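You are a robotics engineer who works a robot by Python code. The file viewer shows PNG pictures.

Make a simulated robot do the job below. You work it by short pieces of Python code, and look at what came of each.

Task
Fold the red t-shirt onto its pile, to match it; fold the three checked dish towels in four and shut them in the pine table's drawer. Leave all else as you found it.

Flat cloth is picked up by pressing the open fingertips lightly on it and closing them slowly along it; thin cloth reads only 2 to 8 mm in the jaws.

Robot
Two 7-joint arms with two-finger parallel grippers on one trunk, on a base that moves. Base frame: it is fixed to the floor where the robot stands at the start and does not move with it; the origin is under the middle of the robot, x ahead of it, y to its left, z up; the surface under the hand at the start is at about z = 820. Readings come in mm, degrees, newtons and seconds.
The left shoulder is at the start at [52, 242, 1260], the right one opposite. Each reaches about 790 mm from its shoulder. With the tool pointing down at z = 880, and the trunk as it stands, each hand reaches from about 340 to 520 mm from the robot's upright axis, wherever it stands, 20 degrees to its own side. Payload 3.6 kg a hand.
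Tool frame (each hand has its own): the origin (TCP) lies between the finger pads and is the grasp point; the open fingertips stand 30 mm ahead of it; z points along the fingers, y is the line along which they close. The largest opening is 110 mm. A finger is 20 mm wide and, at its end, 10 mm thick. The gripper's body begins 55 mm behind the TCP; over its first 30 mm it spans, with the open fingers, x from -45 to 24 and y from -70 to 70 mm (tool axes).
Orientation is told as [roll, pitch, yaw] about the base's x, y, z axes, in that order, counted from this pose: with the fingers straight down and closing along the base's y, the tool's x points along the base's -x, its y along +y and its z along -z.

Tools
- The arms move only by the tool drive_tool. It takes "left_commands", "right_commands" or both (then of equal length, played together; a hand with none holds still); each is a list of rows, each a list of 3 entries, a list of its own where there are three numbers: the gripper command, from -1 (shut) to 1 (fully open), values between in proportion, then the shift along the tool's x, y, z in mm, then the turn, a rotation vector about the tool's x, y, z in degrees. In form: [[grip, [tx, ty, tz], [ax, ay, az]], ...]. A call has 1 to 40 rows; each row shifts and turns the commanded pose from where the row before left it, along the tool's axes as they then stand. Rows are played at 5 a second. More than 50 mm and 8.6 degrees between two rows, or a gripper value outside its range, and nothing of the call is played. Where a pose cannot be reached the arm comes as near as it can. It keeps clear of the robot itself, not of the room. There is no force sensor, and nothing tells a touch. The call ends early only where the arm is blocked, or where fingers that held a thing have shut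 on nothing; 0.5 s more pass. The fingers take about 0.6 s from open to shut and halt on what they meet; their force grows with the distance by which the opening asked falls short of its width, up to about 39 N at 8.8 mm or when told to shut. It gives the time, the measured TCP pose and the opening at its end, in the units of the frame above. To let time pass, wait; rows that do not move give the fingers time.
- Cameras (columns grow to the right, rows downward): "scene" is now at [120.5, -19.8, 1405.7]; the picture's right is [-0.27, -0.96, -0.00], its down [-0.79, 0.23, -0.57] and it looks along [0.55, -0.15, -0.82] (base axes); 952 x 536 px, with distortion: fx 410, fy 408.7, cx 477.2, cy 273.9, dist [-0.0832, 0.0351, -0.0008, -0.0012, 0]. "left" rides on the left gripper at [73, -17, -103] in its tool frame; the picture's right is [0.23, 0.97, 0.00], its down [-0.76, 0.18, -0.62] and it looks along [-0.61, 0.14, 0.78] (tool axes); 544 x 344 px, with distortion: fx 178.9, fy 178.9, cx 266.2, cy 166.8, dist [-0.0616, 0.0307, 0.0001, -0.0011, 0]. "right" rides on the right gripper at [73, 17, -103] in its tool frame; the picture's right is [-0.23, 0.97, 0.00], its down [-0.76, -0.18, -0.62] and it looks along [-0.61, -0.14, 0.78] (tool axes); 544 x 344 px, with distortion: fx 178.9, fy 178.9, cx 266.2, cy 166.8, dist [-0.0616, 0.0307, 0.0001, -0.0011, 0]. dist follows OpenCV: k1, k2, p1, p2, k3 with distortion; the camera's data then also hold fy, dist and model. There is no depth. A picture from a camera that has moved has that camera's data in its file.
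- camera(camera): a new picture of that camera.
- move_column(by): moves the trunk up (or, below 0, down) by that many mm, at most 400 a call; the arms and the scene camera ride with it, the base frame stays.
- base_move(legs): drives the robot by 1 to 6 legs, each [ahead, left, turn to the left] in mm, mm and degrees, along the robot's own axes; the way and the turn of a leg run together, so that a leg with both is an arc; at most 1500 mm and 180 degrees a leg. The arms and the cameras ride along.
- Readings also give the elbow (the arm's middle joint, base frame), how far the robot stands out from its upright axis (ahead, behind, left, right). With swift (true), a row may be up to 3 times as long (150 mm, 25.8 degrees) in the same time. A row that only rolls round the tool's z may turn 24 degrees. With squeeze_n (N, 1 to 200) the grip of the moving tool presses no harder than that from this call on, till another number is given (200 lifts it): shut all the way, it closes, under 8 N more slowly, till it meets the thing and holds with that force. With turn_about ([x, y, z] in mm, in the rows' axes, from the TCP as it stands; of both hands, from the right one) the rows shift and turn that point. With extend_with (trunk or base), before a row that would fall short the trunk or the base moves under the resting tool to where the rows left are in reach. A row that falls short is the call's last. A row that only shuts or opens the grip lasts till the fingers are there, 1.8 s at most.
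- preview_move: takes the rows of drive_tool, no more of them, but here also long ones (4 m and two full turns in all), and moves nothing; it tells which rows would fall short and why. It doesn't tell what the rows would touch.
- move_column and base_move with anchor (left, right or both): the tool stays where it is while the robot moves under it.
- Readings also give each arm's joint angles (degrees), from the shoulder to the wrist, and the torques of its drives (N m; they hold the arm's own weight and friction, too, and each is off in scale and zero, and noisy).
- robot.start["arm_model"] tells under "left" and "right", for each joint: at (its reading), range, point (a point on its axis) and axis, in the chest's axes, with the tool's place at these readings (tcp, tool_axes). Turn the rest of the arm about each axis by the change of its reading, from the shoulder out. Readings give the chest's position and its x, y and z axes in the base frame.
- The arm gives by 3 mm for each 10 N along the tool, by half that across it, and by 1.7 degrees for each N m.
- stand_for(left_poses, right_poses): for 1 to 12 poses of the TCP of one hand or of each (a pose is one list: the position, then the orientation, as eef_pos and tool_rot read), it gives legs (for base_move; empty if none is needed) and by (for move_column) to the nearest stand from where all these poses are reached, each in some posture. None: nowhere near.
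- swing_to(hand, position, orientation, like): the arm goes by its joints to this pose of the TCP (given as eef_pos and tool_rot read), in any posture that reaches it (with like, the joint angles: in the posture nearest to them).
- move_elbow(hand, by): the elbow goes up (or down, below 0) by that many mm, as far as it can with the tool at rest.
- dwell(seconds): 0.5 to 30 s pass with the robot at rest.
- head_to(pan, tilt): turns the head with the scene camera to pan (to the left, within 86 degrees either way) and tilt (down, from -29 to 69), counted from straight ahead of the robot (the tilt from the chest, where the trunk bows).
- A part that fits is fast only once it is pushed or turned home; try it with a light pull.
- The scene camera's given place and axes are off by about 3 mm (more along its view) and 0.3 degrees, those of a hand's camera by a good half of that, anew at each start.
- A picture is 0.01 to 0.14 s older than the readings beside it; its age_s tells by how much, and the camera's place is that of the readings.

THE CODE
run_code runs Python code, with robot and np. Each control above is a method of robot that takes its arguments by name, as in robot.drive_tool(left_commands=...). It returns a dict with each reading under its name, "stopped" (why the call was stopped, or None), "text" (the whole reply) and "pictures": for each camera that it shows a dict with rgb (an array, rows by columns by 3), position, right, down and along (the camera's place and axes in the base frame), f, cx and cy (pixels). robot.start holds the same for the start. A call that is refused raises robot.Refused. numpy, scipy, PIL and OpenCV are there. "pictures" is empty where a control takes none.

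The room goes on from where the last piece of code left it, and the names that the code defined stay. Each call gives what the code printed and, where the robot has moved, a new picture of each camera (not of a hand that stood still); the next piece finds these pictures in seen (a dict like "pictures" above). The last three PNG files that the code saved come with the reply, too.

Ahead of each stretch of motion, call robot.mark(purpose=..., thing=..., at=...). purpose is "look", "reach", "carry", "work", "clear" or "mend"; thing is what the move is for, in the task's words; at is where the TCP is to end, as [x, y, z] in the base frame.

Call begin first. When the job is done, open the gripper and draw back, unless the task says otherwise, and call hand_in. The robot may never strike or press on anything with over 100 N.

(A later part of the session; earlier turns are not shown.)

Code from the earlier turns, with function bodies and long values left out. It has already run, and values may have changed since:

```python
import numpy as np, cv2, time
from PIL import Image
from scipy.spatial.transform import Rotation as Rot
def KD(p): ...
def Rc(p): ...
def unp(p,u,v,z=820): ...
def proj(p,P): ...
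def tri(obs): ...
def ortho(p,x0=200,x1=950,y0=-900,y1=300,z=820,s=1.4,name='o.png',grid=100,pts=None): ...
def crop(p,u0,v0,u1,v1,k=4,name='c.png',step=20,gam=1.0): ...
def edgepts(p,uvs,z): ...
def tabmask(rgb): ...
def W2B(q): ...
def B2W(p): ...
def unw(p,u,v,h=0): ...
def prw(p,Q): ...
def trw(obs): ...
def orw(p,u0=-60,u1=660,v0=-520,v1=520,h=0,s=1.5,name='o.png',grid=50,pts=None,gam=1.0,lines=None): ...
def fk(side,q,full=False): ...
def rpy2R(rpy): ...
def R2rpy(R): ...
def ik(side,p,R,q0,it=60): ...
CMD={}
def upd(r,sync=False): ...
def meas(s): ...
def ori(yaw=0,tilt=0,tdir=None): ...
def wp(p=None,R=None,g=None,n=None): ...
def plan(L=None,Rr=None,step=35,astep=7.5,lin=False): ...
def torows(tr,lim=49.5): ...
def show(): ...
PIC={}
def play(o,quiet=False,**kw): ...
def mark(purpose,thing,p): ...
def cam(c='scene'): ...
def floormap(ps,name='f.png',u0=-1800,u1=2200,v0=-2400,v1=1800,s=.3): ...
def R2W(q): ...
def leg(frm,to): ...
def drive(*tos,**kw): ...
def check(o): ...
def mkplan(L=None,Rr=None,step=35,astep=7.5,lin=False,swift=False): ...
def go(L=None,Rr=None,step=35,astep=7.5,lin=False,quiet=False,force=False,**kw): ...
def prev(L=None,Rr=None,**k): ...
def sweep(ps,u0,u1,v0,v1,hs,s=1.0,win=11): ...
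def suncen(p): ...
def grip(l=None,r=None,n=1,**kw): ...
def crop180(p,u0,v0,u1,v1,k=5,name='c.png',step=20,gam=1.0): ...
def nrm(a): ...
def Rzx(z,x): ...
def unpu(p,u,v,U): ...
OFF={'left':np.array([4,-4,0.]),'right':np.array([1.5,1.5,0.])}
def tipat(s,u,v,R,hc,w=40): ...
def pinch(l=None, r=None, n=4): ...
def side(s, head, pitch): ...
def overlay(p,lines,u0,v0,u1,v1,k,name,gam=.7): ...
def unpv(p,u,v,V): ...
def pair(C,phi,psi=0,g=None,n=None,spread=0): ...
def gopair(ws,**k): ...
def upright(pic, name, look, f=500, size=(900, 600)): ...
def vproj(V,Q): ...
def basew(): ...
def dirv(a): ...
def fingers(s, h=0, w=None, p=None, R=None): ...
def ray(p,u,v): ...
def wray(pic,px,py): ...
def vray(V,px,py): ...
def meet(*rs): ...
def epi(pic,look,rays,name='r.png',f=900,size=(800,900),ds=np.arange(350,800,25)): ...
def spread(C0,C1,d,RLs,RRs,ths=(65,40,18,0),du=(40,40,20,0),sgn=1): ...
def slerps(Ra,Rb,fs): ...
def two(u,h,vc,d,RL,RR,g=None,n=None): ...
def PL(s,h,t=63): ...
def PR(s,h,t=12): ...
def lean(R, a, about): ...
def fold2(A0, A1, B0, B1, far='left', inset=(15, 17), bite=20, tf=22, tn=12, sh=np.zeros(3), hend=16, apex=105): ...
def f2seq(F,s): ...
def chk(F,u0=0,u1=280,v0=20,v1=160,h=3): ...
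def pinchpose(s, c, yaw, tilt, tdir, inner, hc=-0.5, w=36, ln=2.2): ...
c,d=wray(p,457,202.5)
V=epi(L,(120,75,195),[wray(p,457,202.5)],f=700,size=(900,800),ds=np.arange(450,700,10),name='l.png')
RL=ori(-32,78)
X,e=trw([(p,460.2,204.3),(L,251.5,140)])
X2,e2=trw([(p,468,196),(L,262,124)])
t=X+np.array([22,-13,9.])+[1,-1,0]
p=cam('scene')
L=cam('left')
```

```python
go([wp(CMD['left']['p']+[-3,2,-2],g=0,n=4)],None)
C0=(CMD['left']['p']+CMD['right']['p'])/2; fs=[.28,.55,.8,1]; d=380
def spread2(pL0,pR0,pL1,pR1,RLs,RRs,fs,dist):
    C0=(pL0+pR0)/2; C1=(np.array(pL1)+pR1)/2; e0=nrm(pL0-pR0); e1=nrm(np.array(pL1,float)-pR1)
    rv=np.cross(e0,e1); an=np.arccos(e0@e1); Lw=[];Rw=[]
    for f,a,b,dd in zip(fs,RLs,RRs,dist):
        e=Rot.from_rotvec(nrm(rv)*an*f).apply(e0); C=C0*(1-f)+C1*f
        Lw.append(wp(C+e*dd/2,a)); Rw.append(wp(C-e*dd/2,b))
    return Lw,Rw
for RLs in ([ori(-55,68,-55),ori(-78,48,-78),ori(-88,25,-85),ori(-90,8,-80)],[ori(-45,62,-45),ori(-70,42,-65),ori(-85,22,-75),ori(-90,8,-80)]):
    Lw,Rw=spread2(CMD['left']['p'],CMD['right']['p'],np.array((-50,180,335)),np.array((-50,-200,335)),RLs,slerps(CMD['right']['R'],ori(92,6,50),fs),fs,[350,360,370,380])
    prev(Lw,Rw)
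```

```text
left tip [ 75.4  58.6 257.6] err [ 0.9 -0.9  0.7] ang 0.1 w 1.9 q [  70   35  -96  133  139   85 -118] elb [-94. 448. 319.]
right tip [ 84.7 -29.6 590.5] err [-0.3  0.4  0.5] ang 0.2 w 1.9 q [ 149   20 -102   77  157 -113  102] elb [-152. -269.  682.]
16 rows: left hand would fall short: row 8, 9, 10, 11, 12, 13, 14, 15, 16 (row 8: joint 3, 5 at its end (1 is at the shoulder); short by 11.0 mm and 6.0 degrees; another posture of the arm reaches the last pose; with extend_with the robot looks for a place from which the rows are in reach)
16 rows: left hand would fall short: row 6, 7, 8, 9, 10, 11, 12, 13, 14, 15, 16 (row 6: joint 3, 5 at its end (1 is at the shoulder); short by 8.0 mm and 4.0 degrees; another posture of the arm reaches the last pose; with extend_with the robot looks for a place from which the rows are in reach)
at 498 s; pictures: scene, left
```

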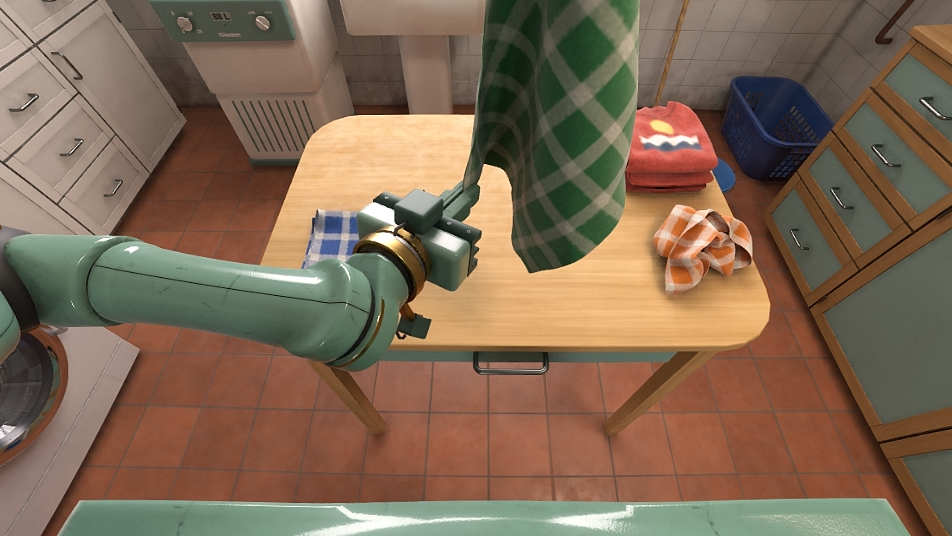

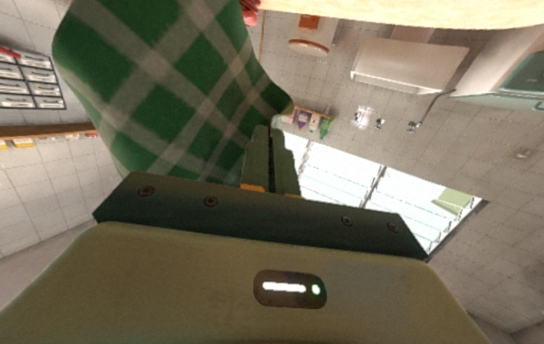

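```python
fs5=[.12,.3,.55,.8,1]
for RLs in ([ori(-65,82,-65),ori(-92,80,-92),ori(-95,52,-95),ori(-92,26,-90),ori(-90,8,-80)],[ori(-60,86,-60),ori(-90,88,-90),ori(-98,58,-98),ori(-92,28,-90),ori(-90,8,-80)]):
    Lw,Rw=spread2(CMD['left']['p'],CMD['right']['p'],np.array((-50,180,335)),np.array((-50,-200,335)),RLs,slerps(CMD['right']['R'],ori(92,6,50),fs5),fs5,[346,352,362,372,380])
    ok=prev(Lw,Rw)
    if ok: break
```

```text
20 rows: every row is in reach
at 498 s; pictures: scene
```

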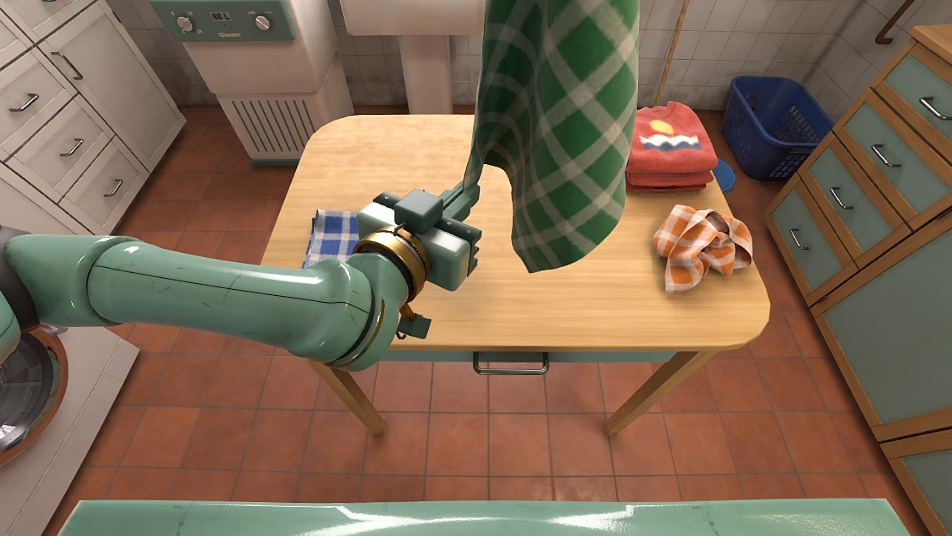

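```python
mark('work','green checked dish towel',(-50,-10,335))
go(Lw,Rw,step=28)
p=cam('scene'); L=cam('left'); Rr=cam('right')
```

```text
left tip [-50.2 179.  335.7] err [-0.2 -1.   0.7] ang 0.2 w 1.9 q [ 116   45  -89  128  143 -103   26] elb [-113.  491.  528.]
right tip [ -50.8 -199.2  335.2] err [-0.8  0.8  0.2] ang 0.3 w 1.9 q [ 112   68  -83  133  148 -118   16] elb [-193. -468.  485.]
at 504 s; pictures: scene, right, left
```

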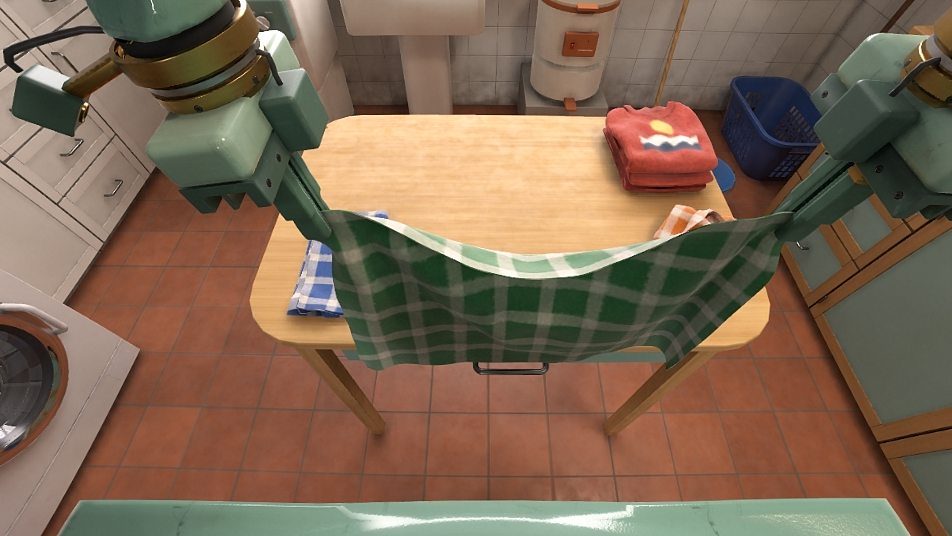

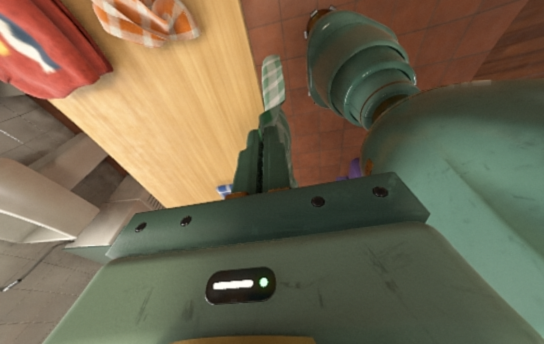

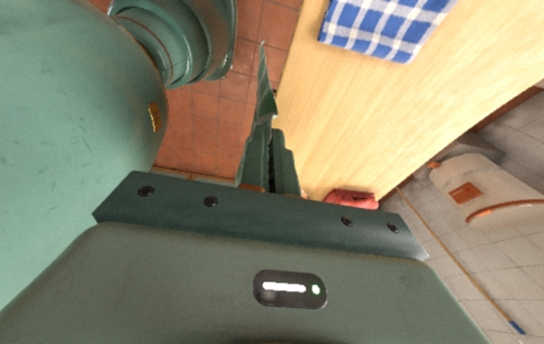

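```python
d=394; vc=-25
oL2=lambda t:ori(-90,t,0); oR2=lambda t:ori(90,t,0)
ws=[two(-62,260,-18,390,oL2(0),oR2(0)),two(-62,165,vc,d,oL2(0),oR2(0)),two(20,122,vc,d,oL2(12),oR2(12)),two(130,104,vc,d,oL2(28),oR2(28)),two(234,100,vc,d,oL2(40),oR2(40))]
mark('work','green checked dish towel',(234,vc,100))
gopair(ws,step=22)
p=cam('scene'); Rr=cam('right'); L=cam('left')
orw(p,-50,350,-300,260,h=1,s=2,name='o.png')
```

```text
left tip [234.2 172.1 100.7] err [0.2 0.1 0.7] ang 0.2 w 1.9 q [ 79  26 -99  86  55 -71   9] elb [-57. 404. 356.]
right tip [ 233.4 -221.3  100.4] err [-0.6  0.7  0.4] ang 0.5 w 1.9 q [ 68  48 -83  92  54 -62 -13] elb [-125. -401.  340.]
at 510 s; pictures: scene, right, left, o.png
```

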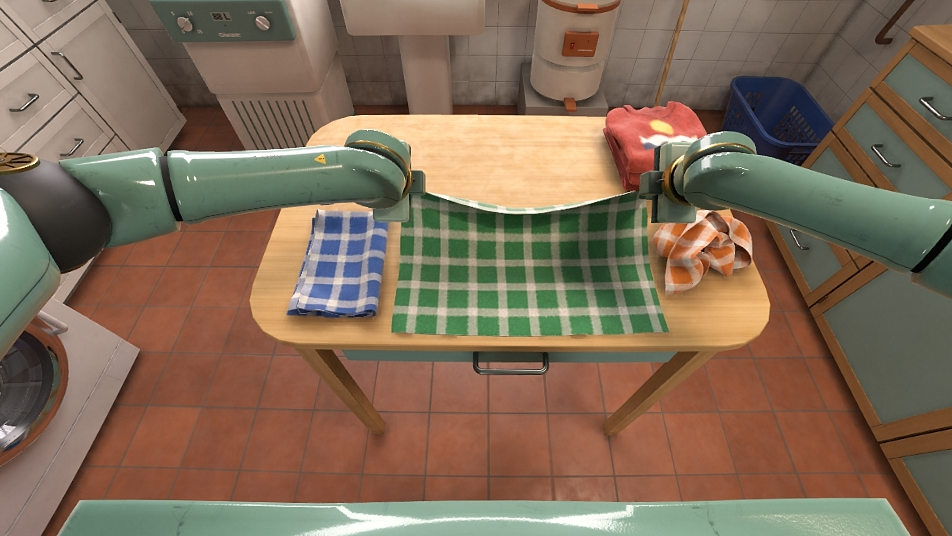

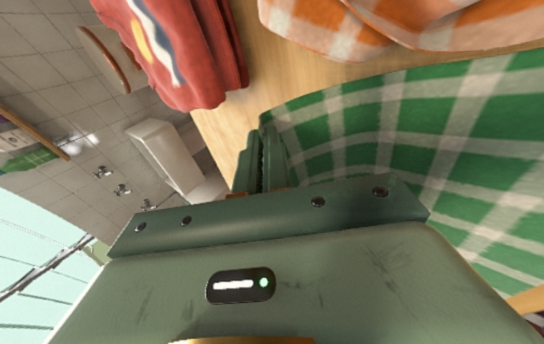

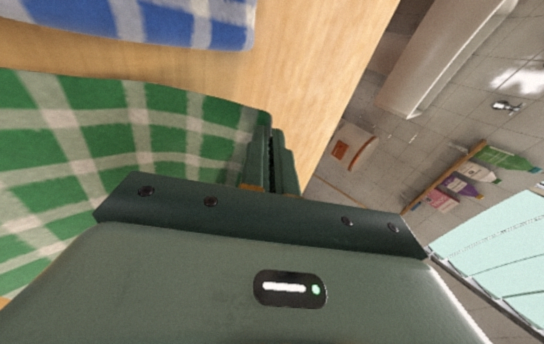

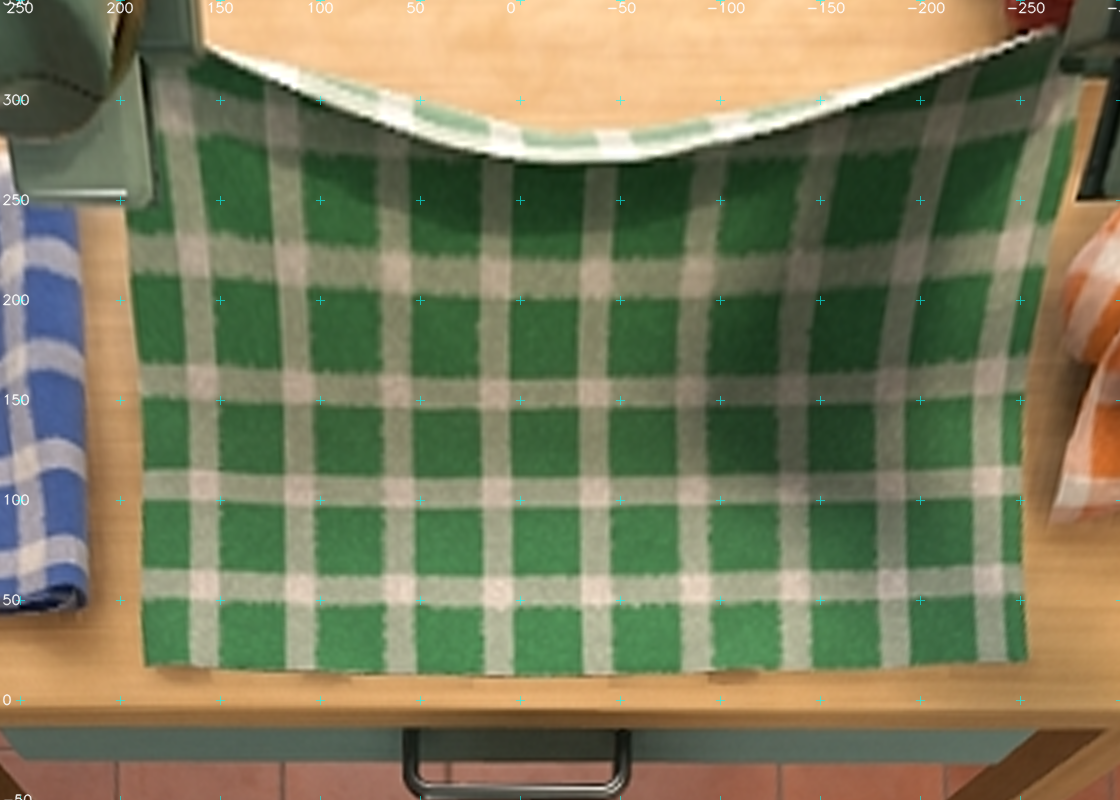

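```python
show()
print(basew())
```

```text
left tip [234.2 172.1 100.7] err [0.2 0.1 0.7] ang 0.2 w 1.9 q [ 79  26 -99  86  55 -71   9] elb [-57. 404. 356.]
right tip [ 233.4 -221.3  100.4] err [-0.6  0.7  0.4] ang 0.5 w 1.9 q [ 68  48 -83  92  54 -62 -13] elb [-125. -401.  340.]
(np.float64(-387.7844605210277), np.float64(45.563322050837854), np.float64(0.6000000000000227))
at 510 s; pictures: none, as the robot has not moved
```

```python
p=cam('scene'); Image.fromarray(p['rgb']).save('s.png')
orw(p,-80,420,-500,460,h=0,s=1.3,name='o.png')
```

```text
at 510 s; pictures: s.png, o.png
```

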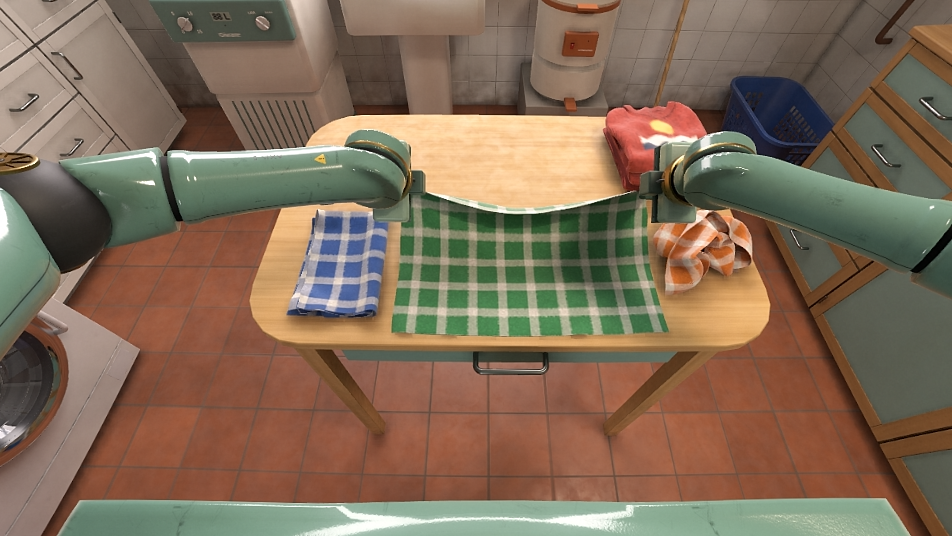

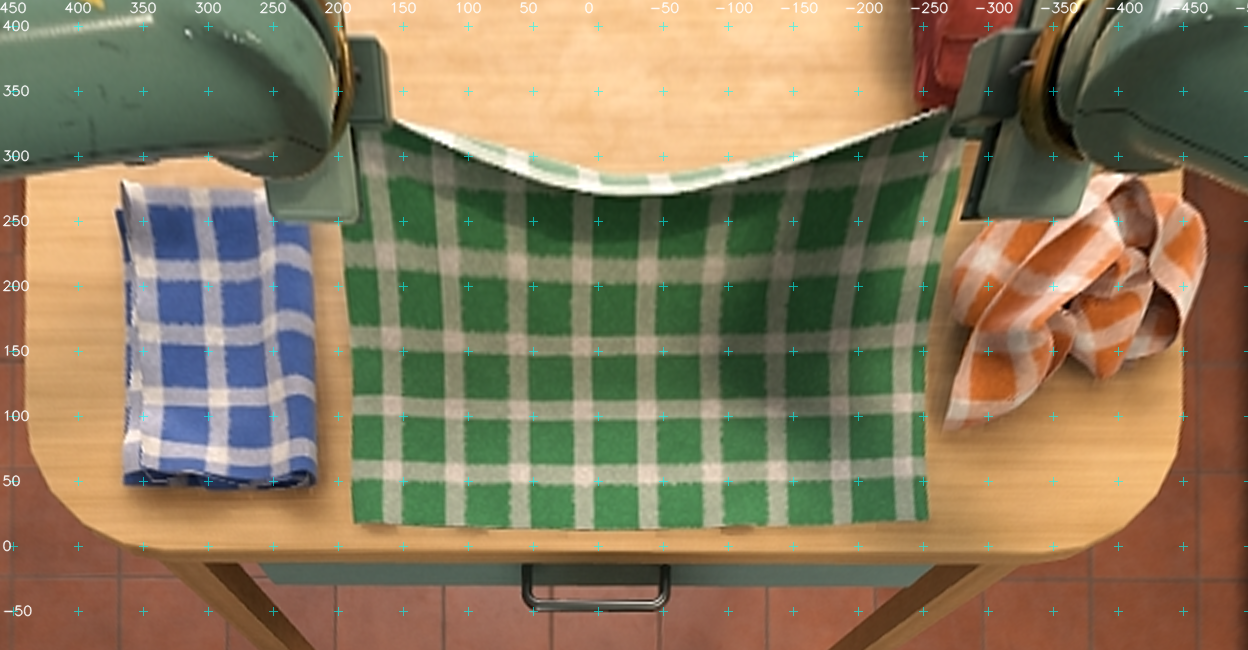

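```python
mark('work','green checked dish towel',(40,171,18))
ws=[two(170,104,-28,400,oL2(36),oR2(36)),two(112,90,-31,405,oL2(33),oR2(33)),two(66,58,-33,408,oL2(31),oR2(31)),two(44,24,-33.5,408,oL2(30),oR2(30))]
gopair(ws,step=22)
p=cam('scene'); Image.fromarray(p['rgb']).save('s.png')
orw(p,-60,260,-330,260,h=3,s=2,name='o.png')
a=cam('left')['rgb'];b=cam('right')['rgb']
Image.fromarray(np.hstack([cv2.resize(a,None,fx=1.6,fy=1.6),cv2.resize(b,None,fx=1.6,fy=1.6)])).save('h.png')
```

```text
left tip [ 44.  170.6  24.5] err [-0.   0.1  0.5] ang 0.2 w 1.9 q [  69   34 -106  115   52  -90   34] elb [-94. 442. 311.]
right tip [  43.5 -235.7   23.4] err [-0.5  1.8 -0.6] ang 0.5 w 1.9 q [ 55  64 -90 120  42 -68   6] elb [-209. -459.  334.]
at 513 s; pictures: scene, right, left, s.png, o.png, h.png
```

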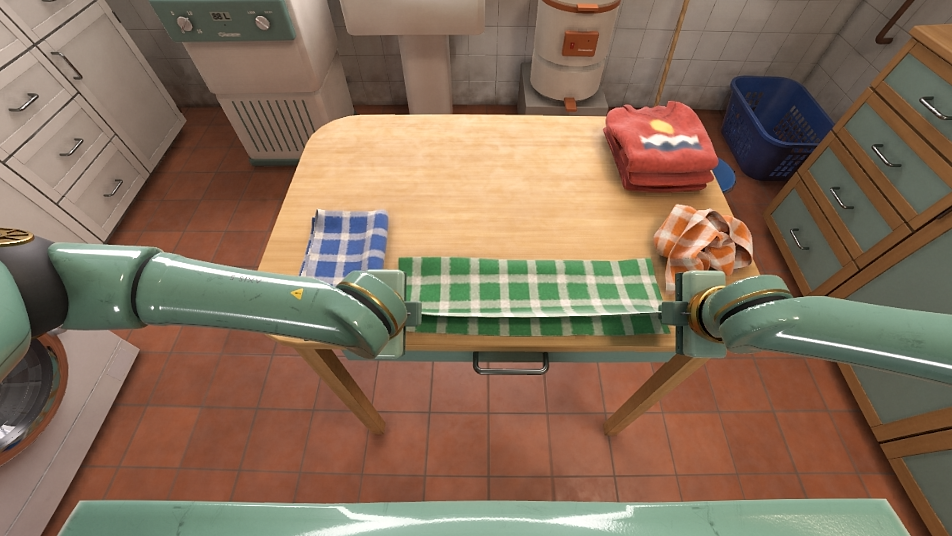

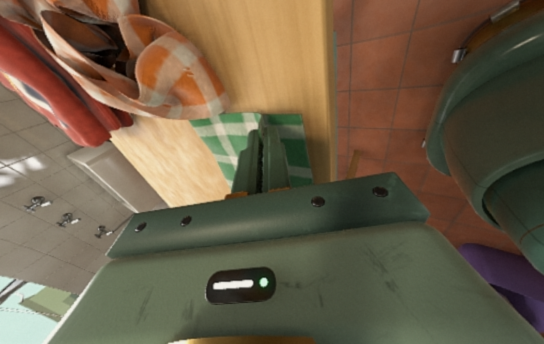

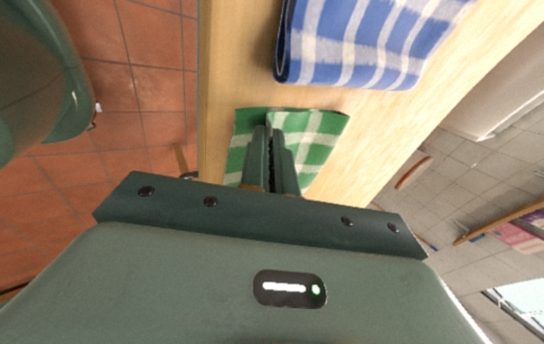

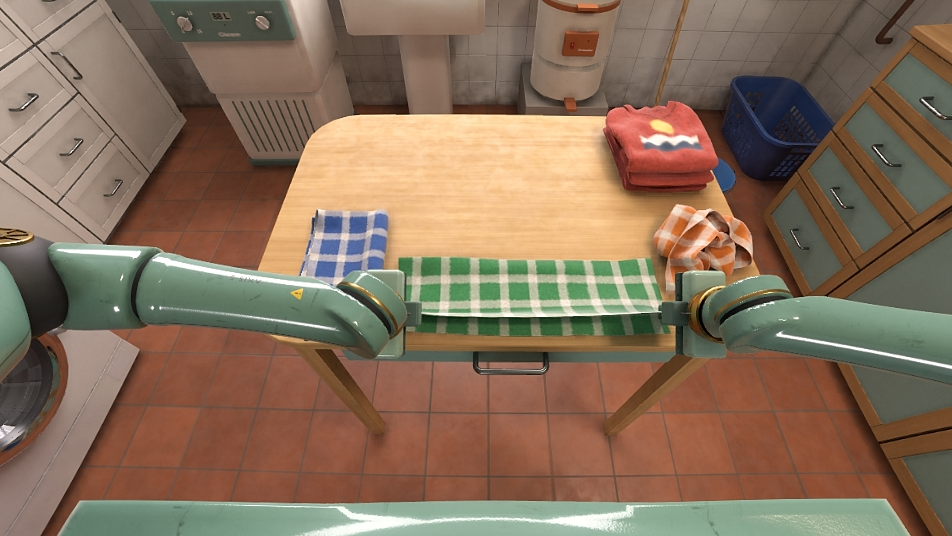

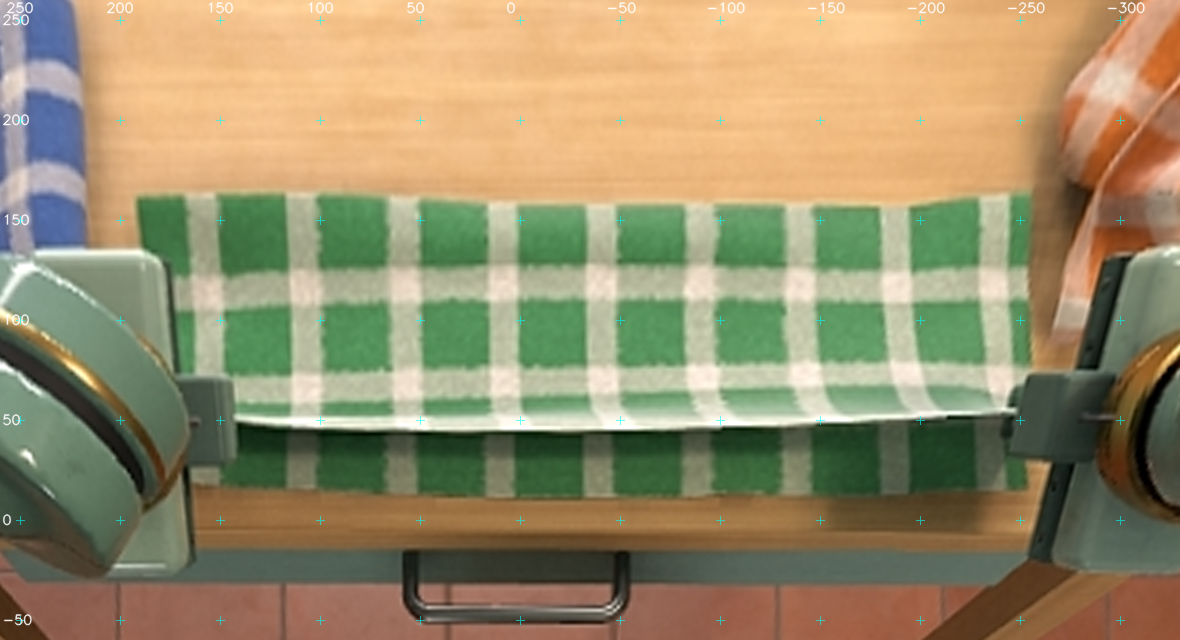

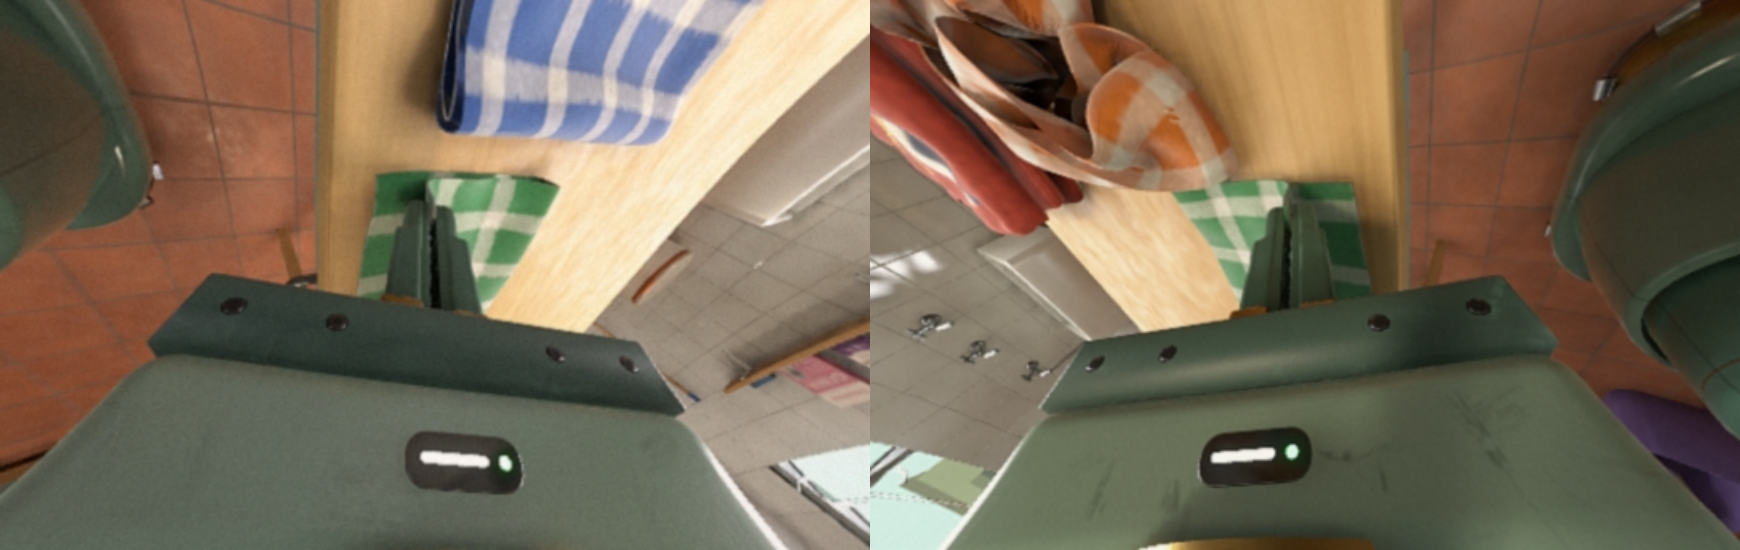

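```python
PR0=cam('right'); 
gopair([two(42,16,-33,407,oL2(30),oR2(30))],step=15,quiet=True)
mark('clear','green checked dish towel',(0,170,80))
gopair([two(37,16,-33,407,oL2(30),oR2(30),g=22,n=3),two(22,36,-33,407,oL2(30),oR2(30),n=2),two(0,85,-33,407,oL2(28),oR2(28),n=2)])
p=cam('scene'); Image.fromarray(p['rgb']).save('s.png')
orw(p,-60,300,-400,260,h=3,s=2,name='o.png')
a=cam('left')['rgb'];b=cam('right')['rgb']
Image.fromarray(np.hstack([cv2.resize(a,None,fx=1.6,fy=1.6),cv2.resize(b,None,fx=1.6,fy=1.6)])).save('h.png')
```

```text
left tip [  1.  170.3  85.5] err [ 1.  -0.2  0.5] ang 0.2 w 21.8 q [  74   36 -103  130   64 -104   43] elb [-92. 455. 335.]
right tip [  -0.5 -235.2   84.6] err [-0.5  1.3 -0.4] ang 0.4 w 21.8 q [ 58  72 -87 135  52 -78   9] elb [-234. -480.  367.]
at 521 s; pictures: scene, right, left, s.png, o.png, h.png
```

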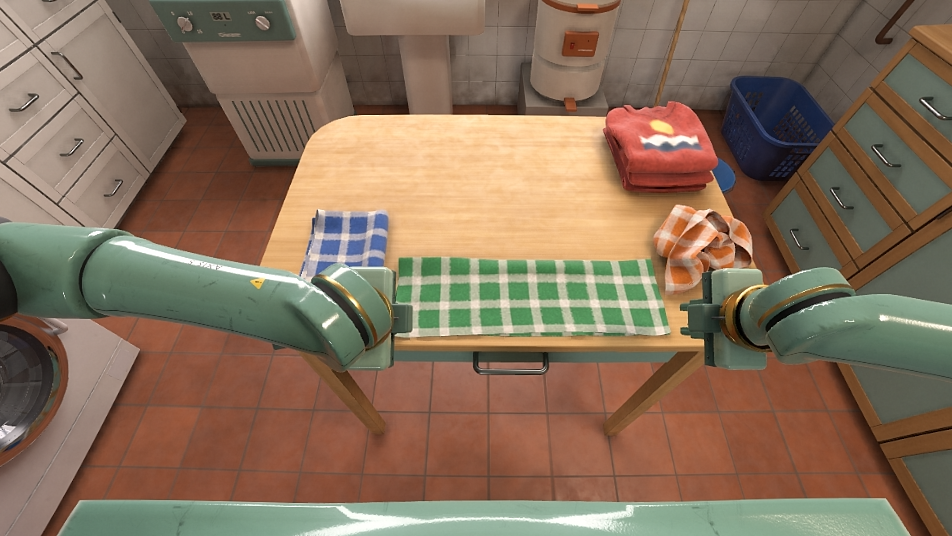

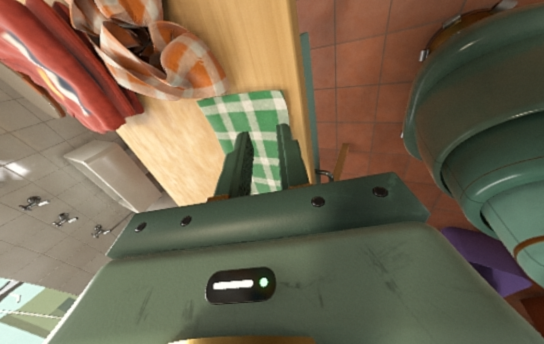

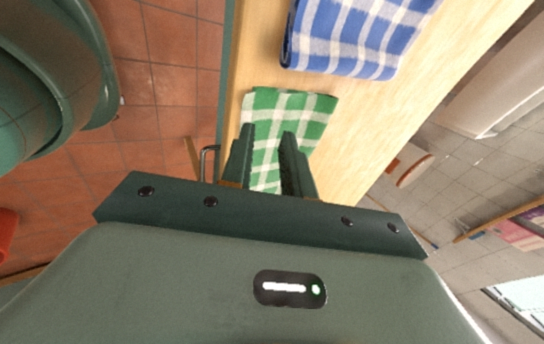

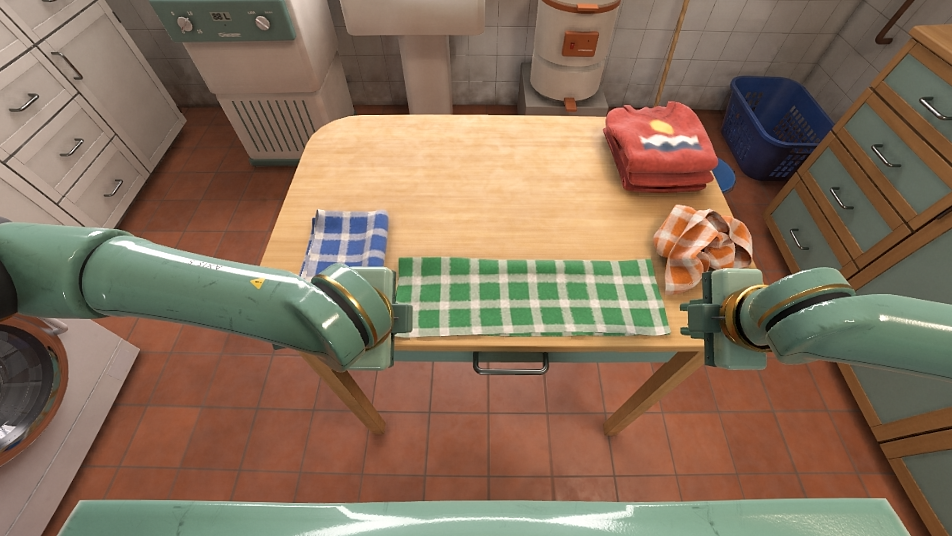

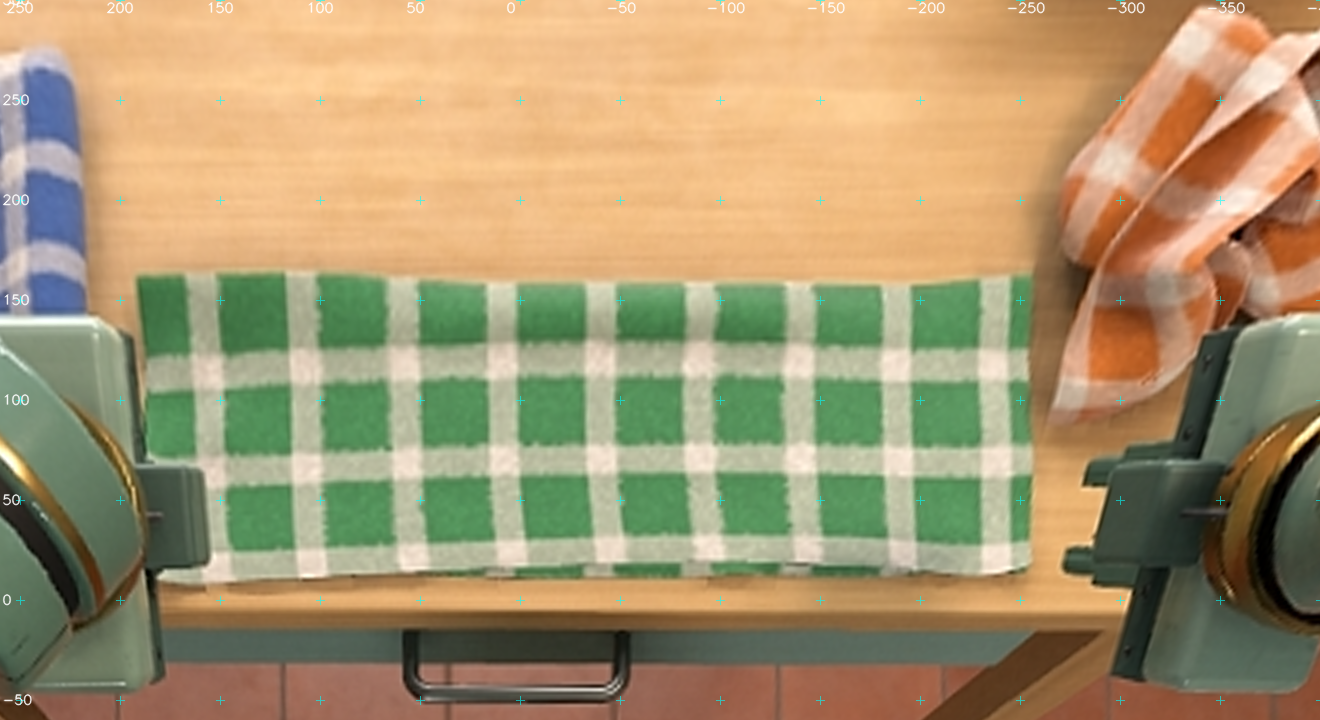

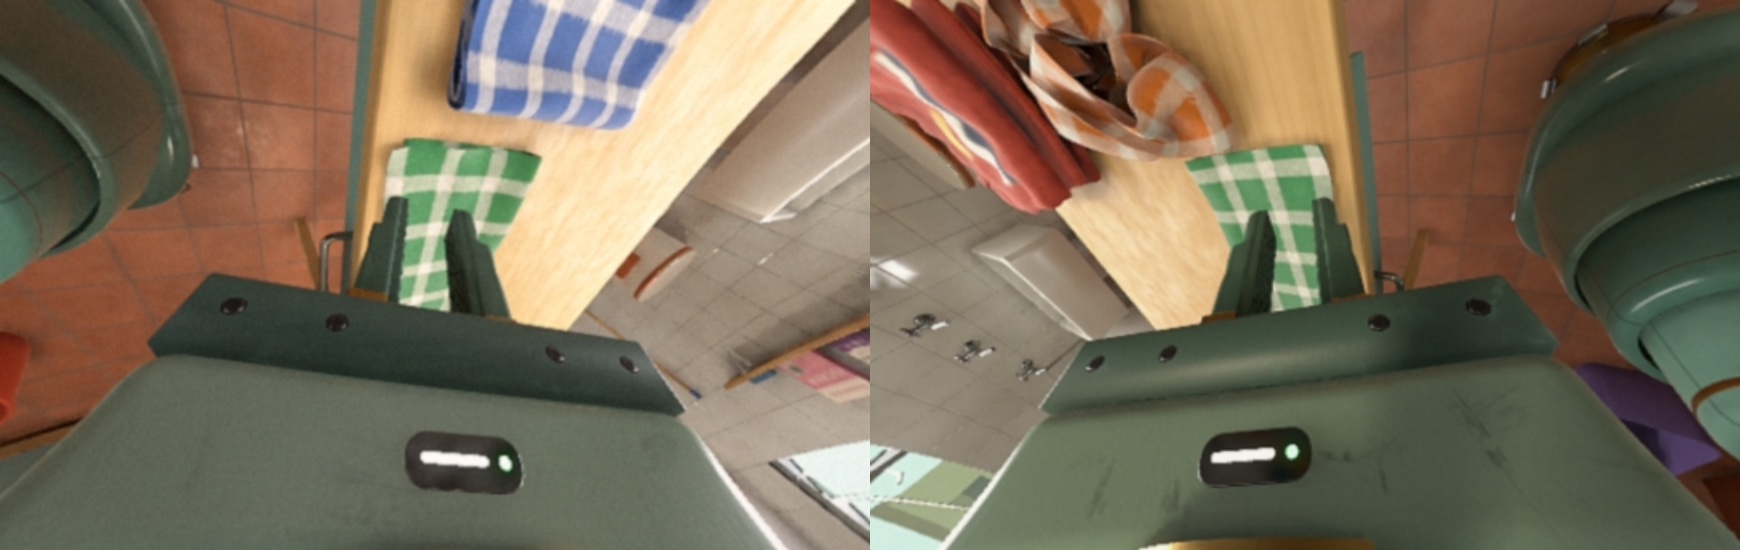

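```python
PR1=PIC['right']; PL1=PIC['left']; PS1=PIC['scene']
orw(PR1,-20,260,-400,-160,h=3,s=3,name='t.png',grid=20); a=np.array(Image.open('t.png'))
orw(PL1,-20,260,80,320,h=3,s=3,name='t.png',grid=20); b=np.array(Image.open('t.png'))
Image.fromarray(np.hstack([b,a])).save('o.png')
crop(PR1,60,0,320,140,k=5,name='c.png')
crop(PS1,640,190,770,310,k=8,name='d.png',step=10)
```

```text
at 521 s; pictures: o.png, c.png, d.png
```

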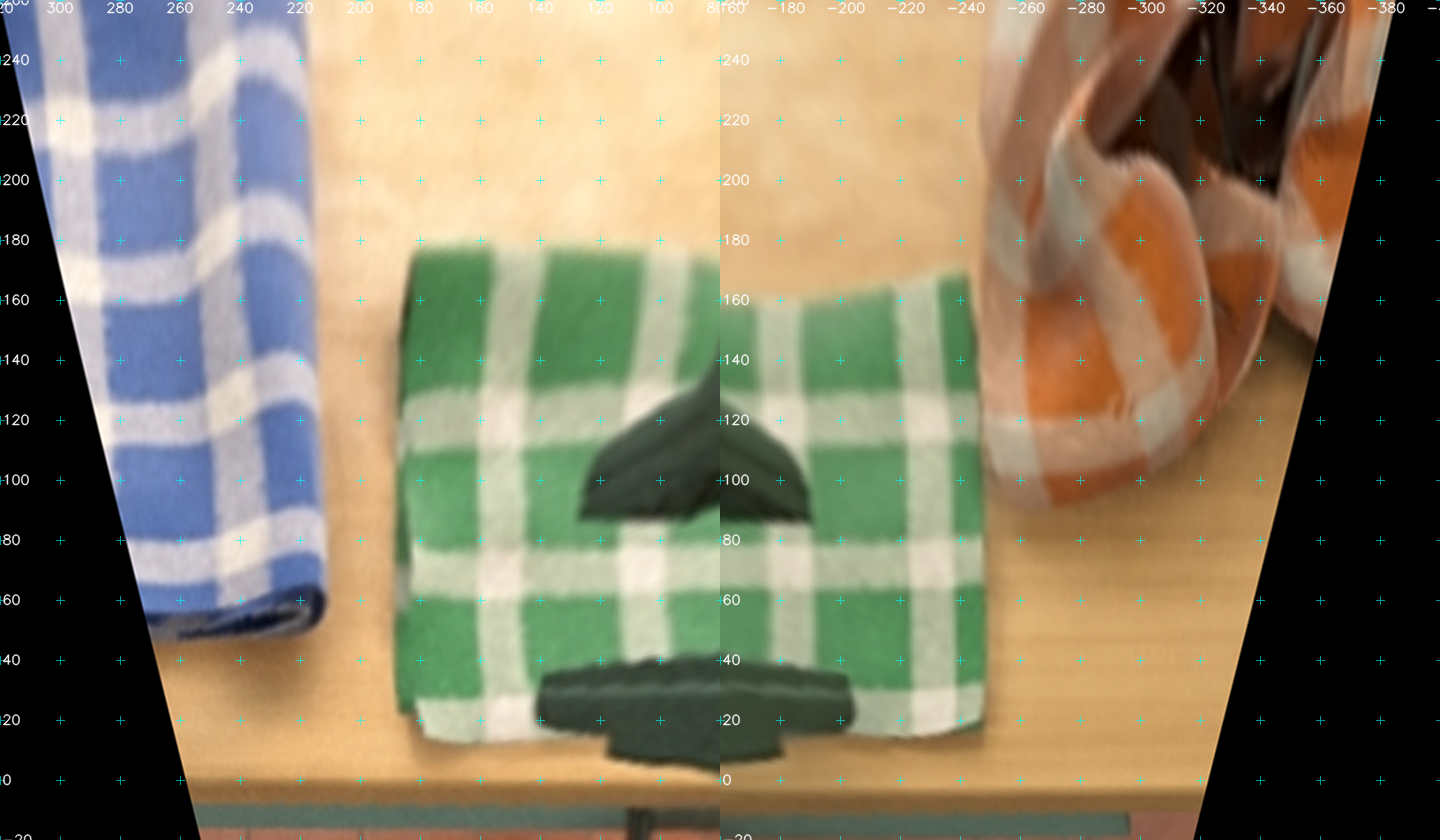

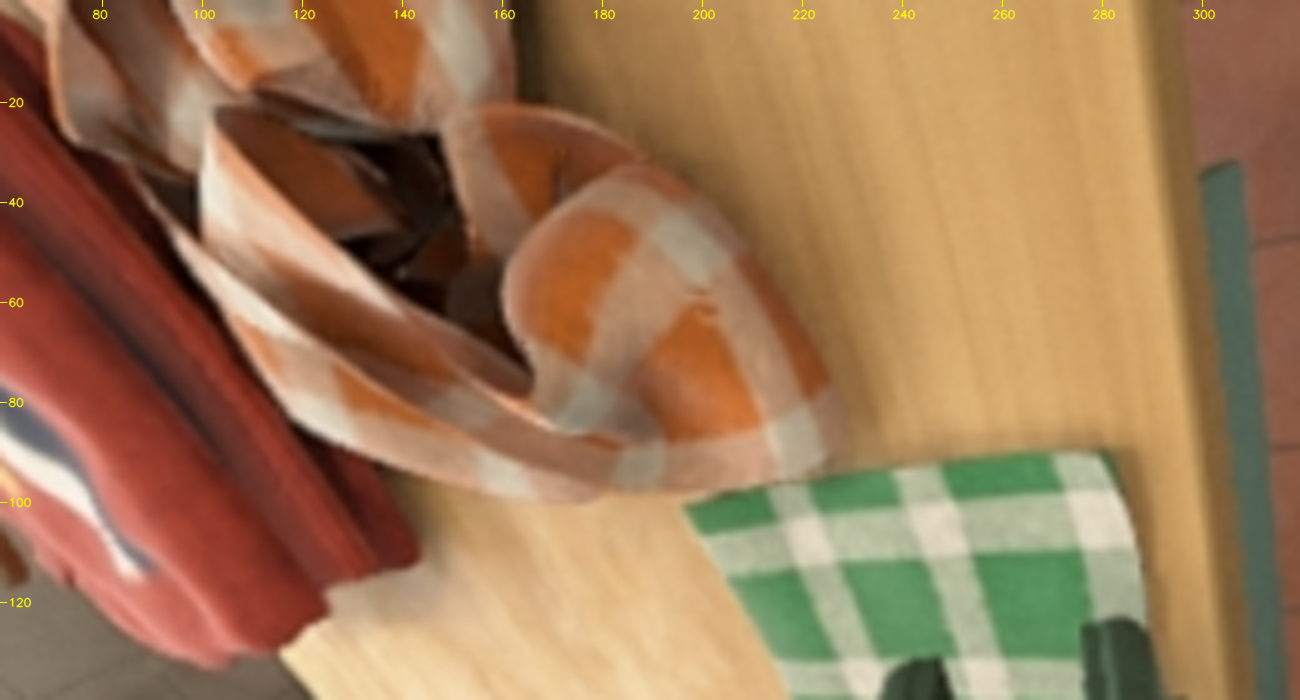

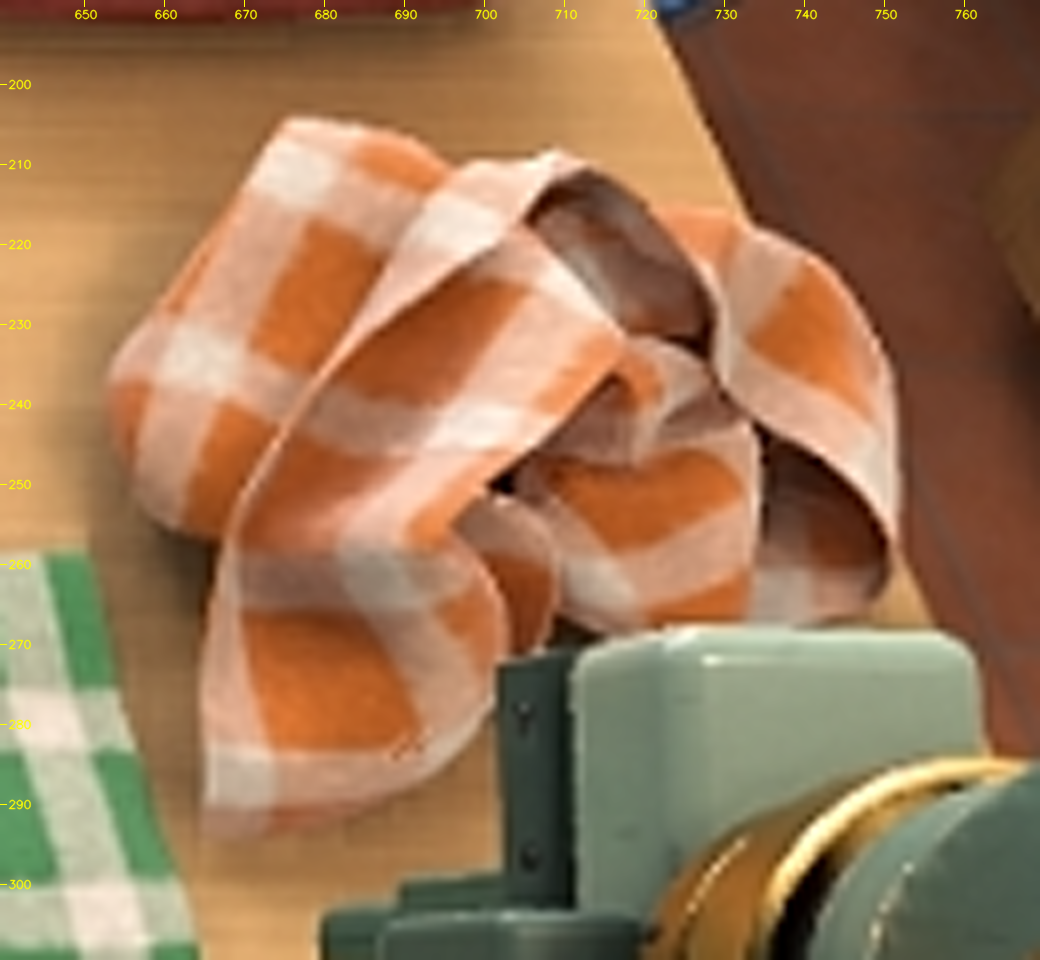

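```python
def shiftw(ws,b):
    # the waypoints as they would be seen from the base pose b, put into the present stand
    c=basew(); Rz=Rot.from_euler('z',c[2]-b[2],degrees=True).as_matrix(); out=[]
    for w in ws:
        w=dict(w)
        if w['p'] is not None: w['p']=Rz@(w['p']-[b[0],b[1],0])+[c[0],c[1],0]
        if w['R'] is not None: w['R']=Rz@w['R']
        out.append(w)
    return out
def fold3(A0,A1,B0,B1,inset=(17,17),bite=22,tf=6,tn=16,hend=18,apex=120,w=44,gap=4,shift=10,hc=-1.5,ln=4.5,far='left'):
    A0,A1,B0,B1=[np.array([q[0],q[1],0.]) for q in (A0,A1,B0,B1)]
    ea=nrm(A1-A0); eb=nrm(B1-B0); sg=np.sign((B0-A0)[1])
    na=sg*np.array([-ea[1],ea[0],0]); nb=sg*np.array([-eb[1],eb[0],0])
    aa=np.degrees(np.arctan2(ea[1],ea[0])); ab=np.degrees(np.arctan2(eb[1],eb[0]))
    near='right' if far=='left' else 'left'; out={}
    for s,a,b,yaw,t in((near,A0+inset[0]*ea,B0+inset[0]*eb,0,tn),(far,A1-inset[1]*ea,B1-inset[1]*eb,-180 if far=='left' else 180,tf)):
        R_=lean(ori(yaw+aa,t,aa),ln*sg,ea); c=a+(w/2-gap)*na
        low=10*abs(R_[2,0])+(w/2+10)*abs(R_[2,1])
        p0=c+[0,0,hc+low]+OFF[s]; p1=p0+shift*na+[0,0,-1]
        e=b-bite*nb+OFF[s]; e[2]=0; s0=p1*[1,1,0]; arc=[]
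        for f,h in ((.05,.4),(.17,.8),(.35,1),(.68,1),(.84,.78),(.95,.42)):
            am=aa+(ab-aa)*f; arc.append(wp(s0+(e-s0)*f+[0,0,apex*h],ori(yaw+am,t,am)))
        arc.append(wp(e+[0,0,hend],ori(yaw+ab,t,ab)))
        out[s]=dict(pre=wp(p0+[0,0,40]+12*na,R_,g=w),down=wp(p0),close=wp(p1,g=0,n=6),arc=arc,n=nb,na=na)
    return out
F=fold3((14,-252),(160,-253),(14,188),(160,189))
for s in F: print(s,F[s]['down']['p'],[a['p'].round() for a in F[s]['arc']])
for b in [(-310,-120,0),(-325,-120,0),(-300,-100,0)]:
    b2=(b[0],b[1]+135,0); out={}
    for s in F:
        f=F[s]
        mid=wp((150,60,110),ori(-135,15,0)) if s=='left' else wp((10,-260,100),ori(45,22,0))
        out[s]=shiftw([mid,f['pre'],f['down'],f['close']]+f['arc'][:3],b)+shiftw(f['arc'][4:],b2)
    print(b); prev(out['left'],out['right'],step=49,astep=8.4)
```

```text
right [  32.6 -232.6    3.8] [array([  33., -203.,   48.]), array([  33., -156.,   96.]), array([ 33., -86., 120.]), array([ 33.,  43., 120.]), array([ 33., 105.,  94.]), array([ 33., 148.,  50.]), array([ 33., 168.,  18.])]
left [ 147.1 -238.9    2.1] [array([ 147., -209.,   48.]), array([ 147., -162.,   96.]), array([147., -92., 120.]), array([147.,  38., 120.]), array([147., 100.,  94.]), array([147., 143.,  50.]), array([147., 163.,  18.])]
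(-310, -120, 0)
36 rows: every row is in reach
(-325, -120, 0)
36 rows: every row is in reach
(-300, -100, 0)
36 rows: left hand would fall short: row 17 (row 17: joint 2 at its end (1 is at the shoulder); short by 10.0 mm and 0.0 degrees; another posture of the arm reaches the last pose; with extend_with the robot looks for a place from which the rows are in reach)
right hand would fall short: row 3, 4, 5 (row 3: joint 4 at its end (1 is at the shoulder); short by 7.0 mm and 2.0 degrees; the last pose is in reach with the trunk moved by -250.0 mm; with extend_with the robot looks for a place from which the rows are in reach)
at 521 s; pictures: scene
```

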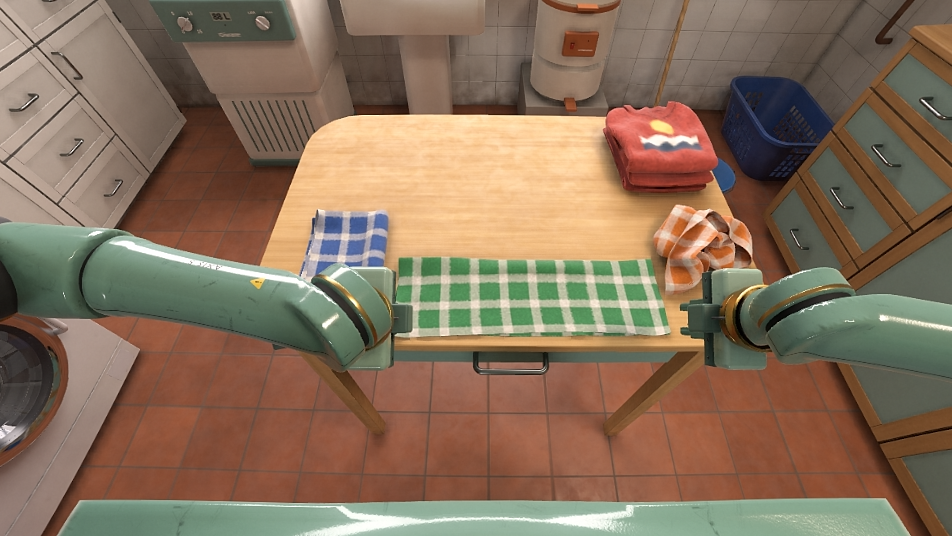

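```python
mark('reach','green checked dish towel',F['left']['pre']['p'])
drive((-320,-124,0))
go([wp((130,-110,90),ori(-140,15,0),g=44),F['left']['pre']],[wp((35,-320,85),ori(45,22,0),g=44),F['right']['pre']],step=45,astep=8)
p=cam('scene'); Image.fromarray(p['rgb']).save('s.png')
chk(F)
```

```text
base [-320.7 -119.4    0.1] None [410.0, 320.0, 470.0, 590.0]
left tip [ 148.1 -228.6   41.2] err [ 0.9 -1.7 -0.9] ang 0.1 w 43.9 q [ 74 -16 -97  51  96 -95 -81] elb [  3.   6. 332.]
right tip [  32.9 -221.5   43. ] err [ 0.2 -0.9 -0.8] ang 0.2 w 43.8 q [  47   36  -79  125   68 -109  119] elb [ -84. -521.  243.]
at 526 s; pictures: scene, right, left, s.png, t.png, h.png
```

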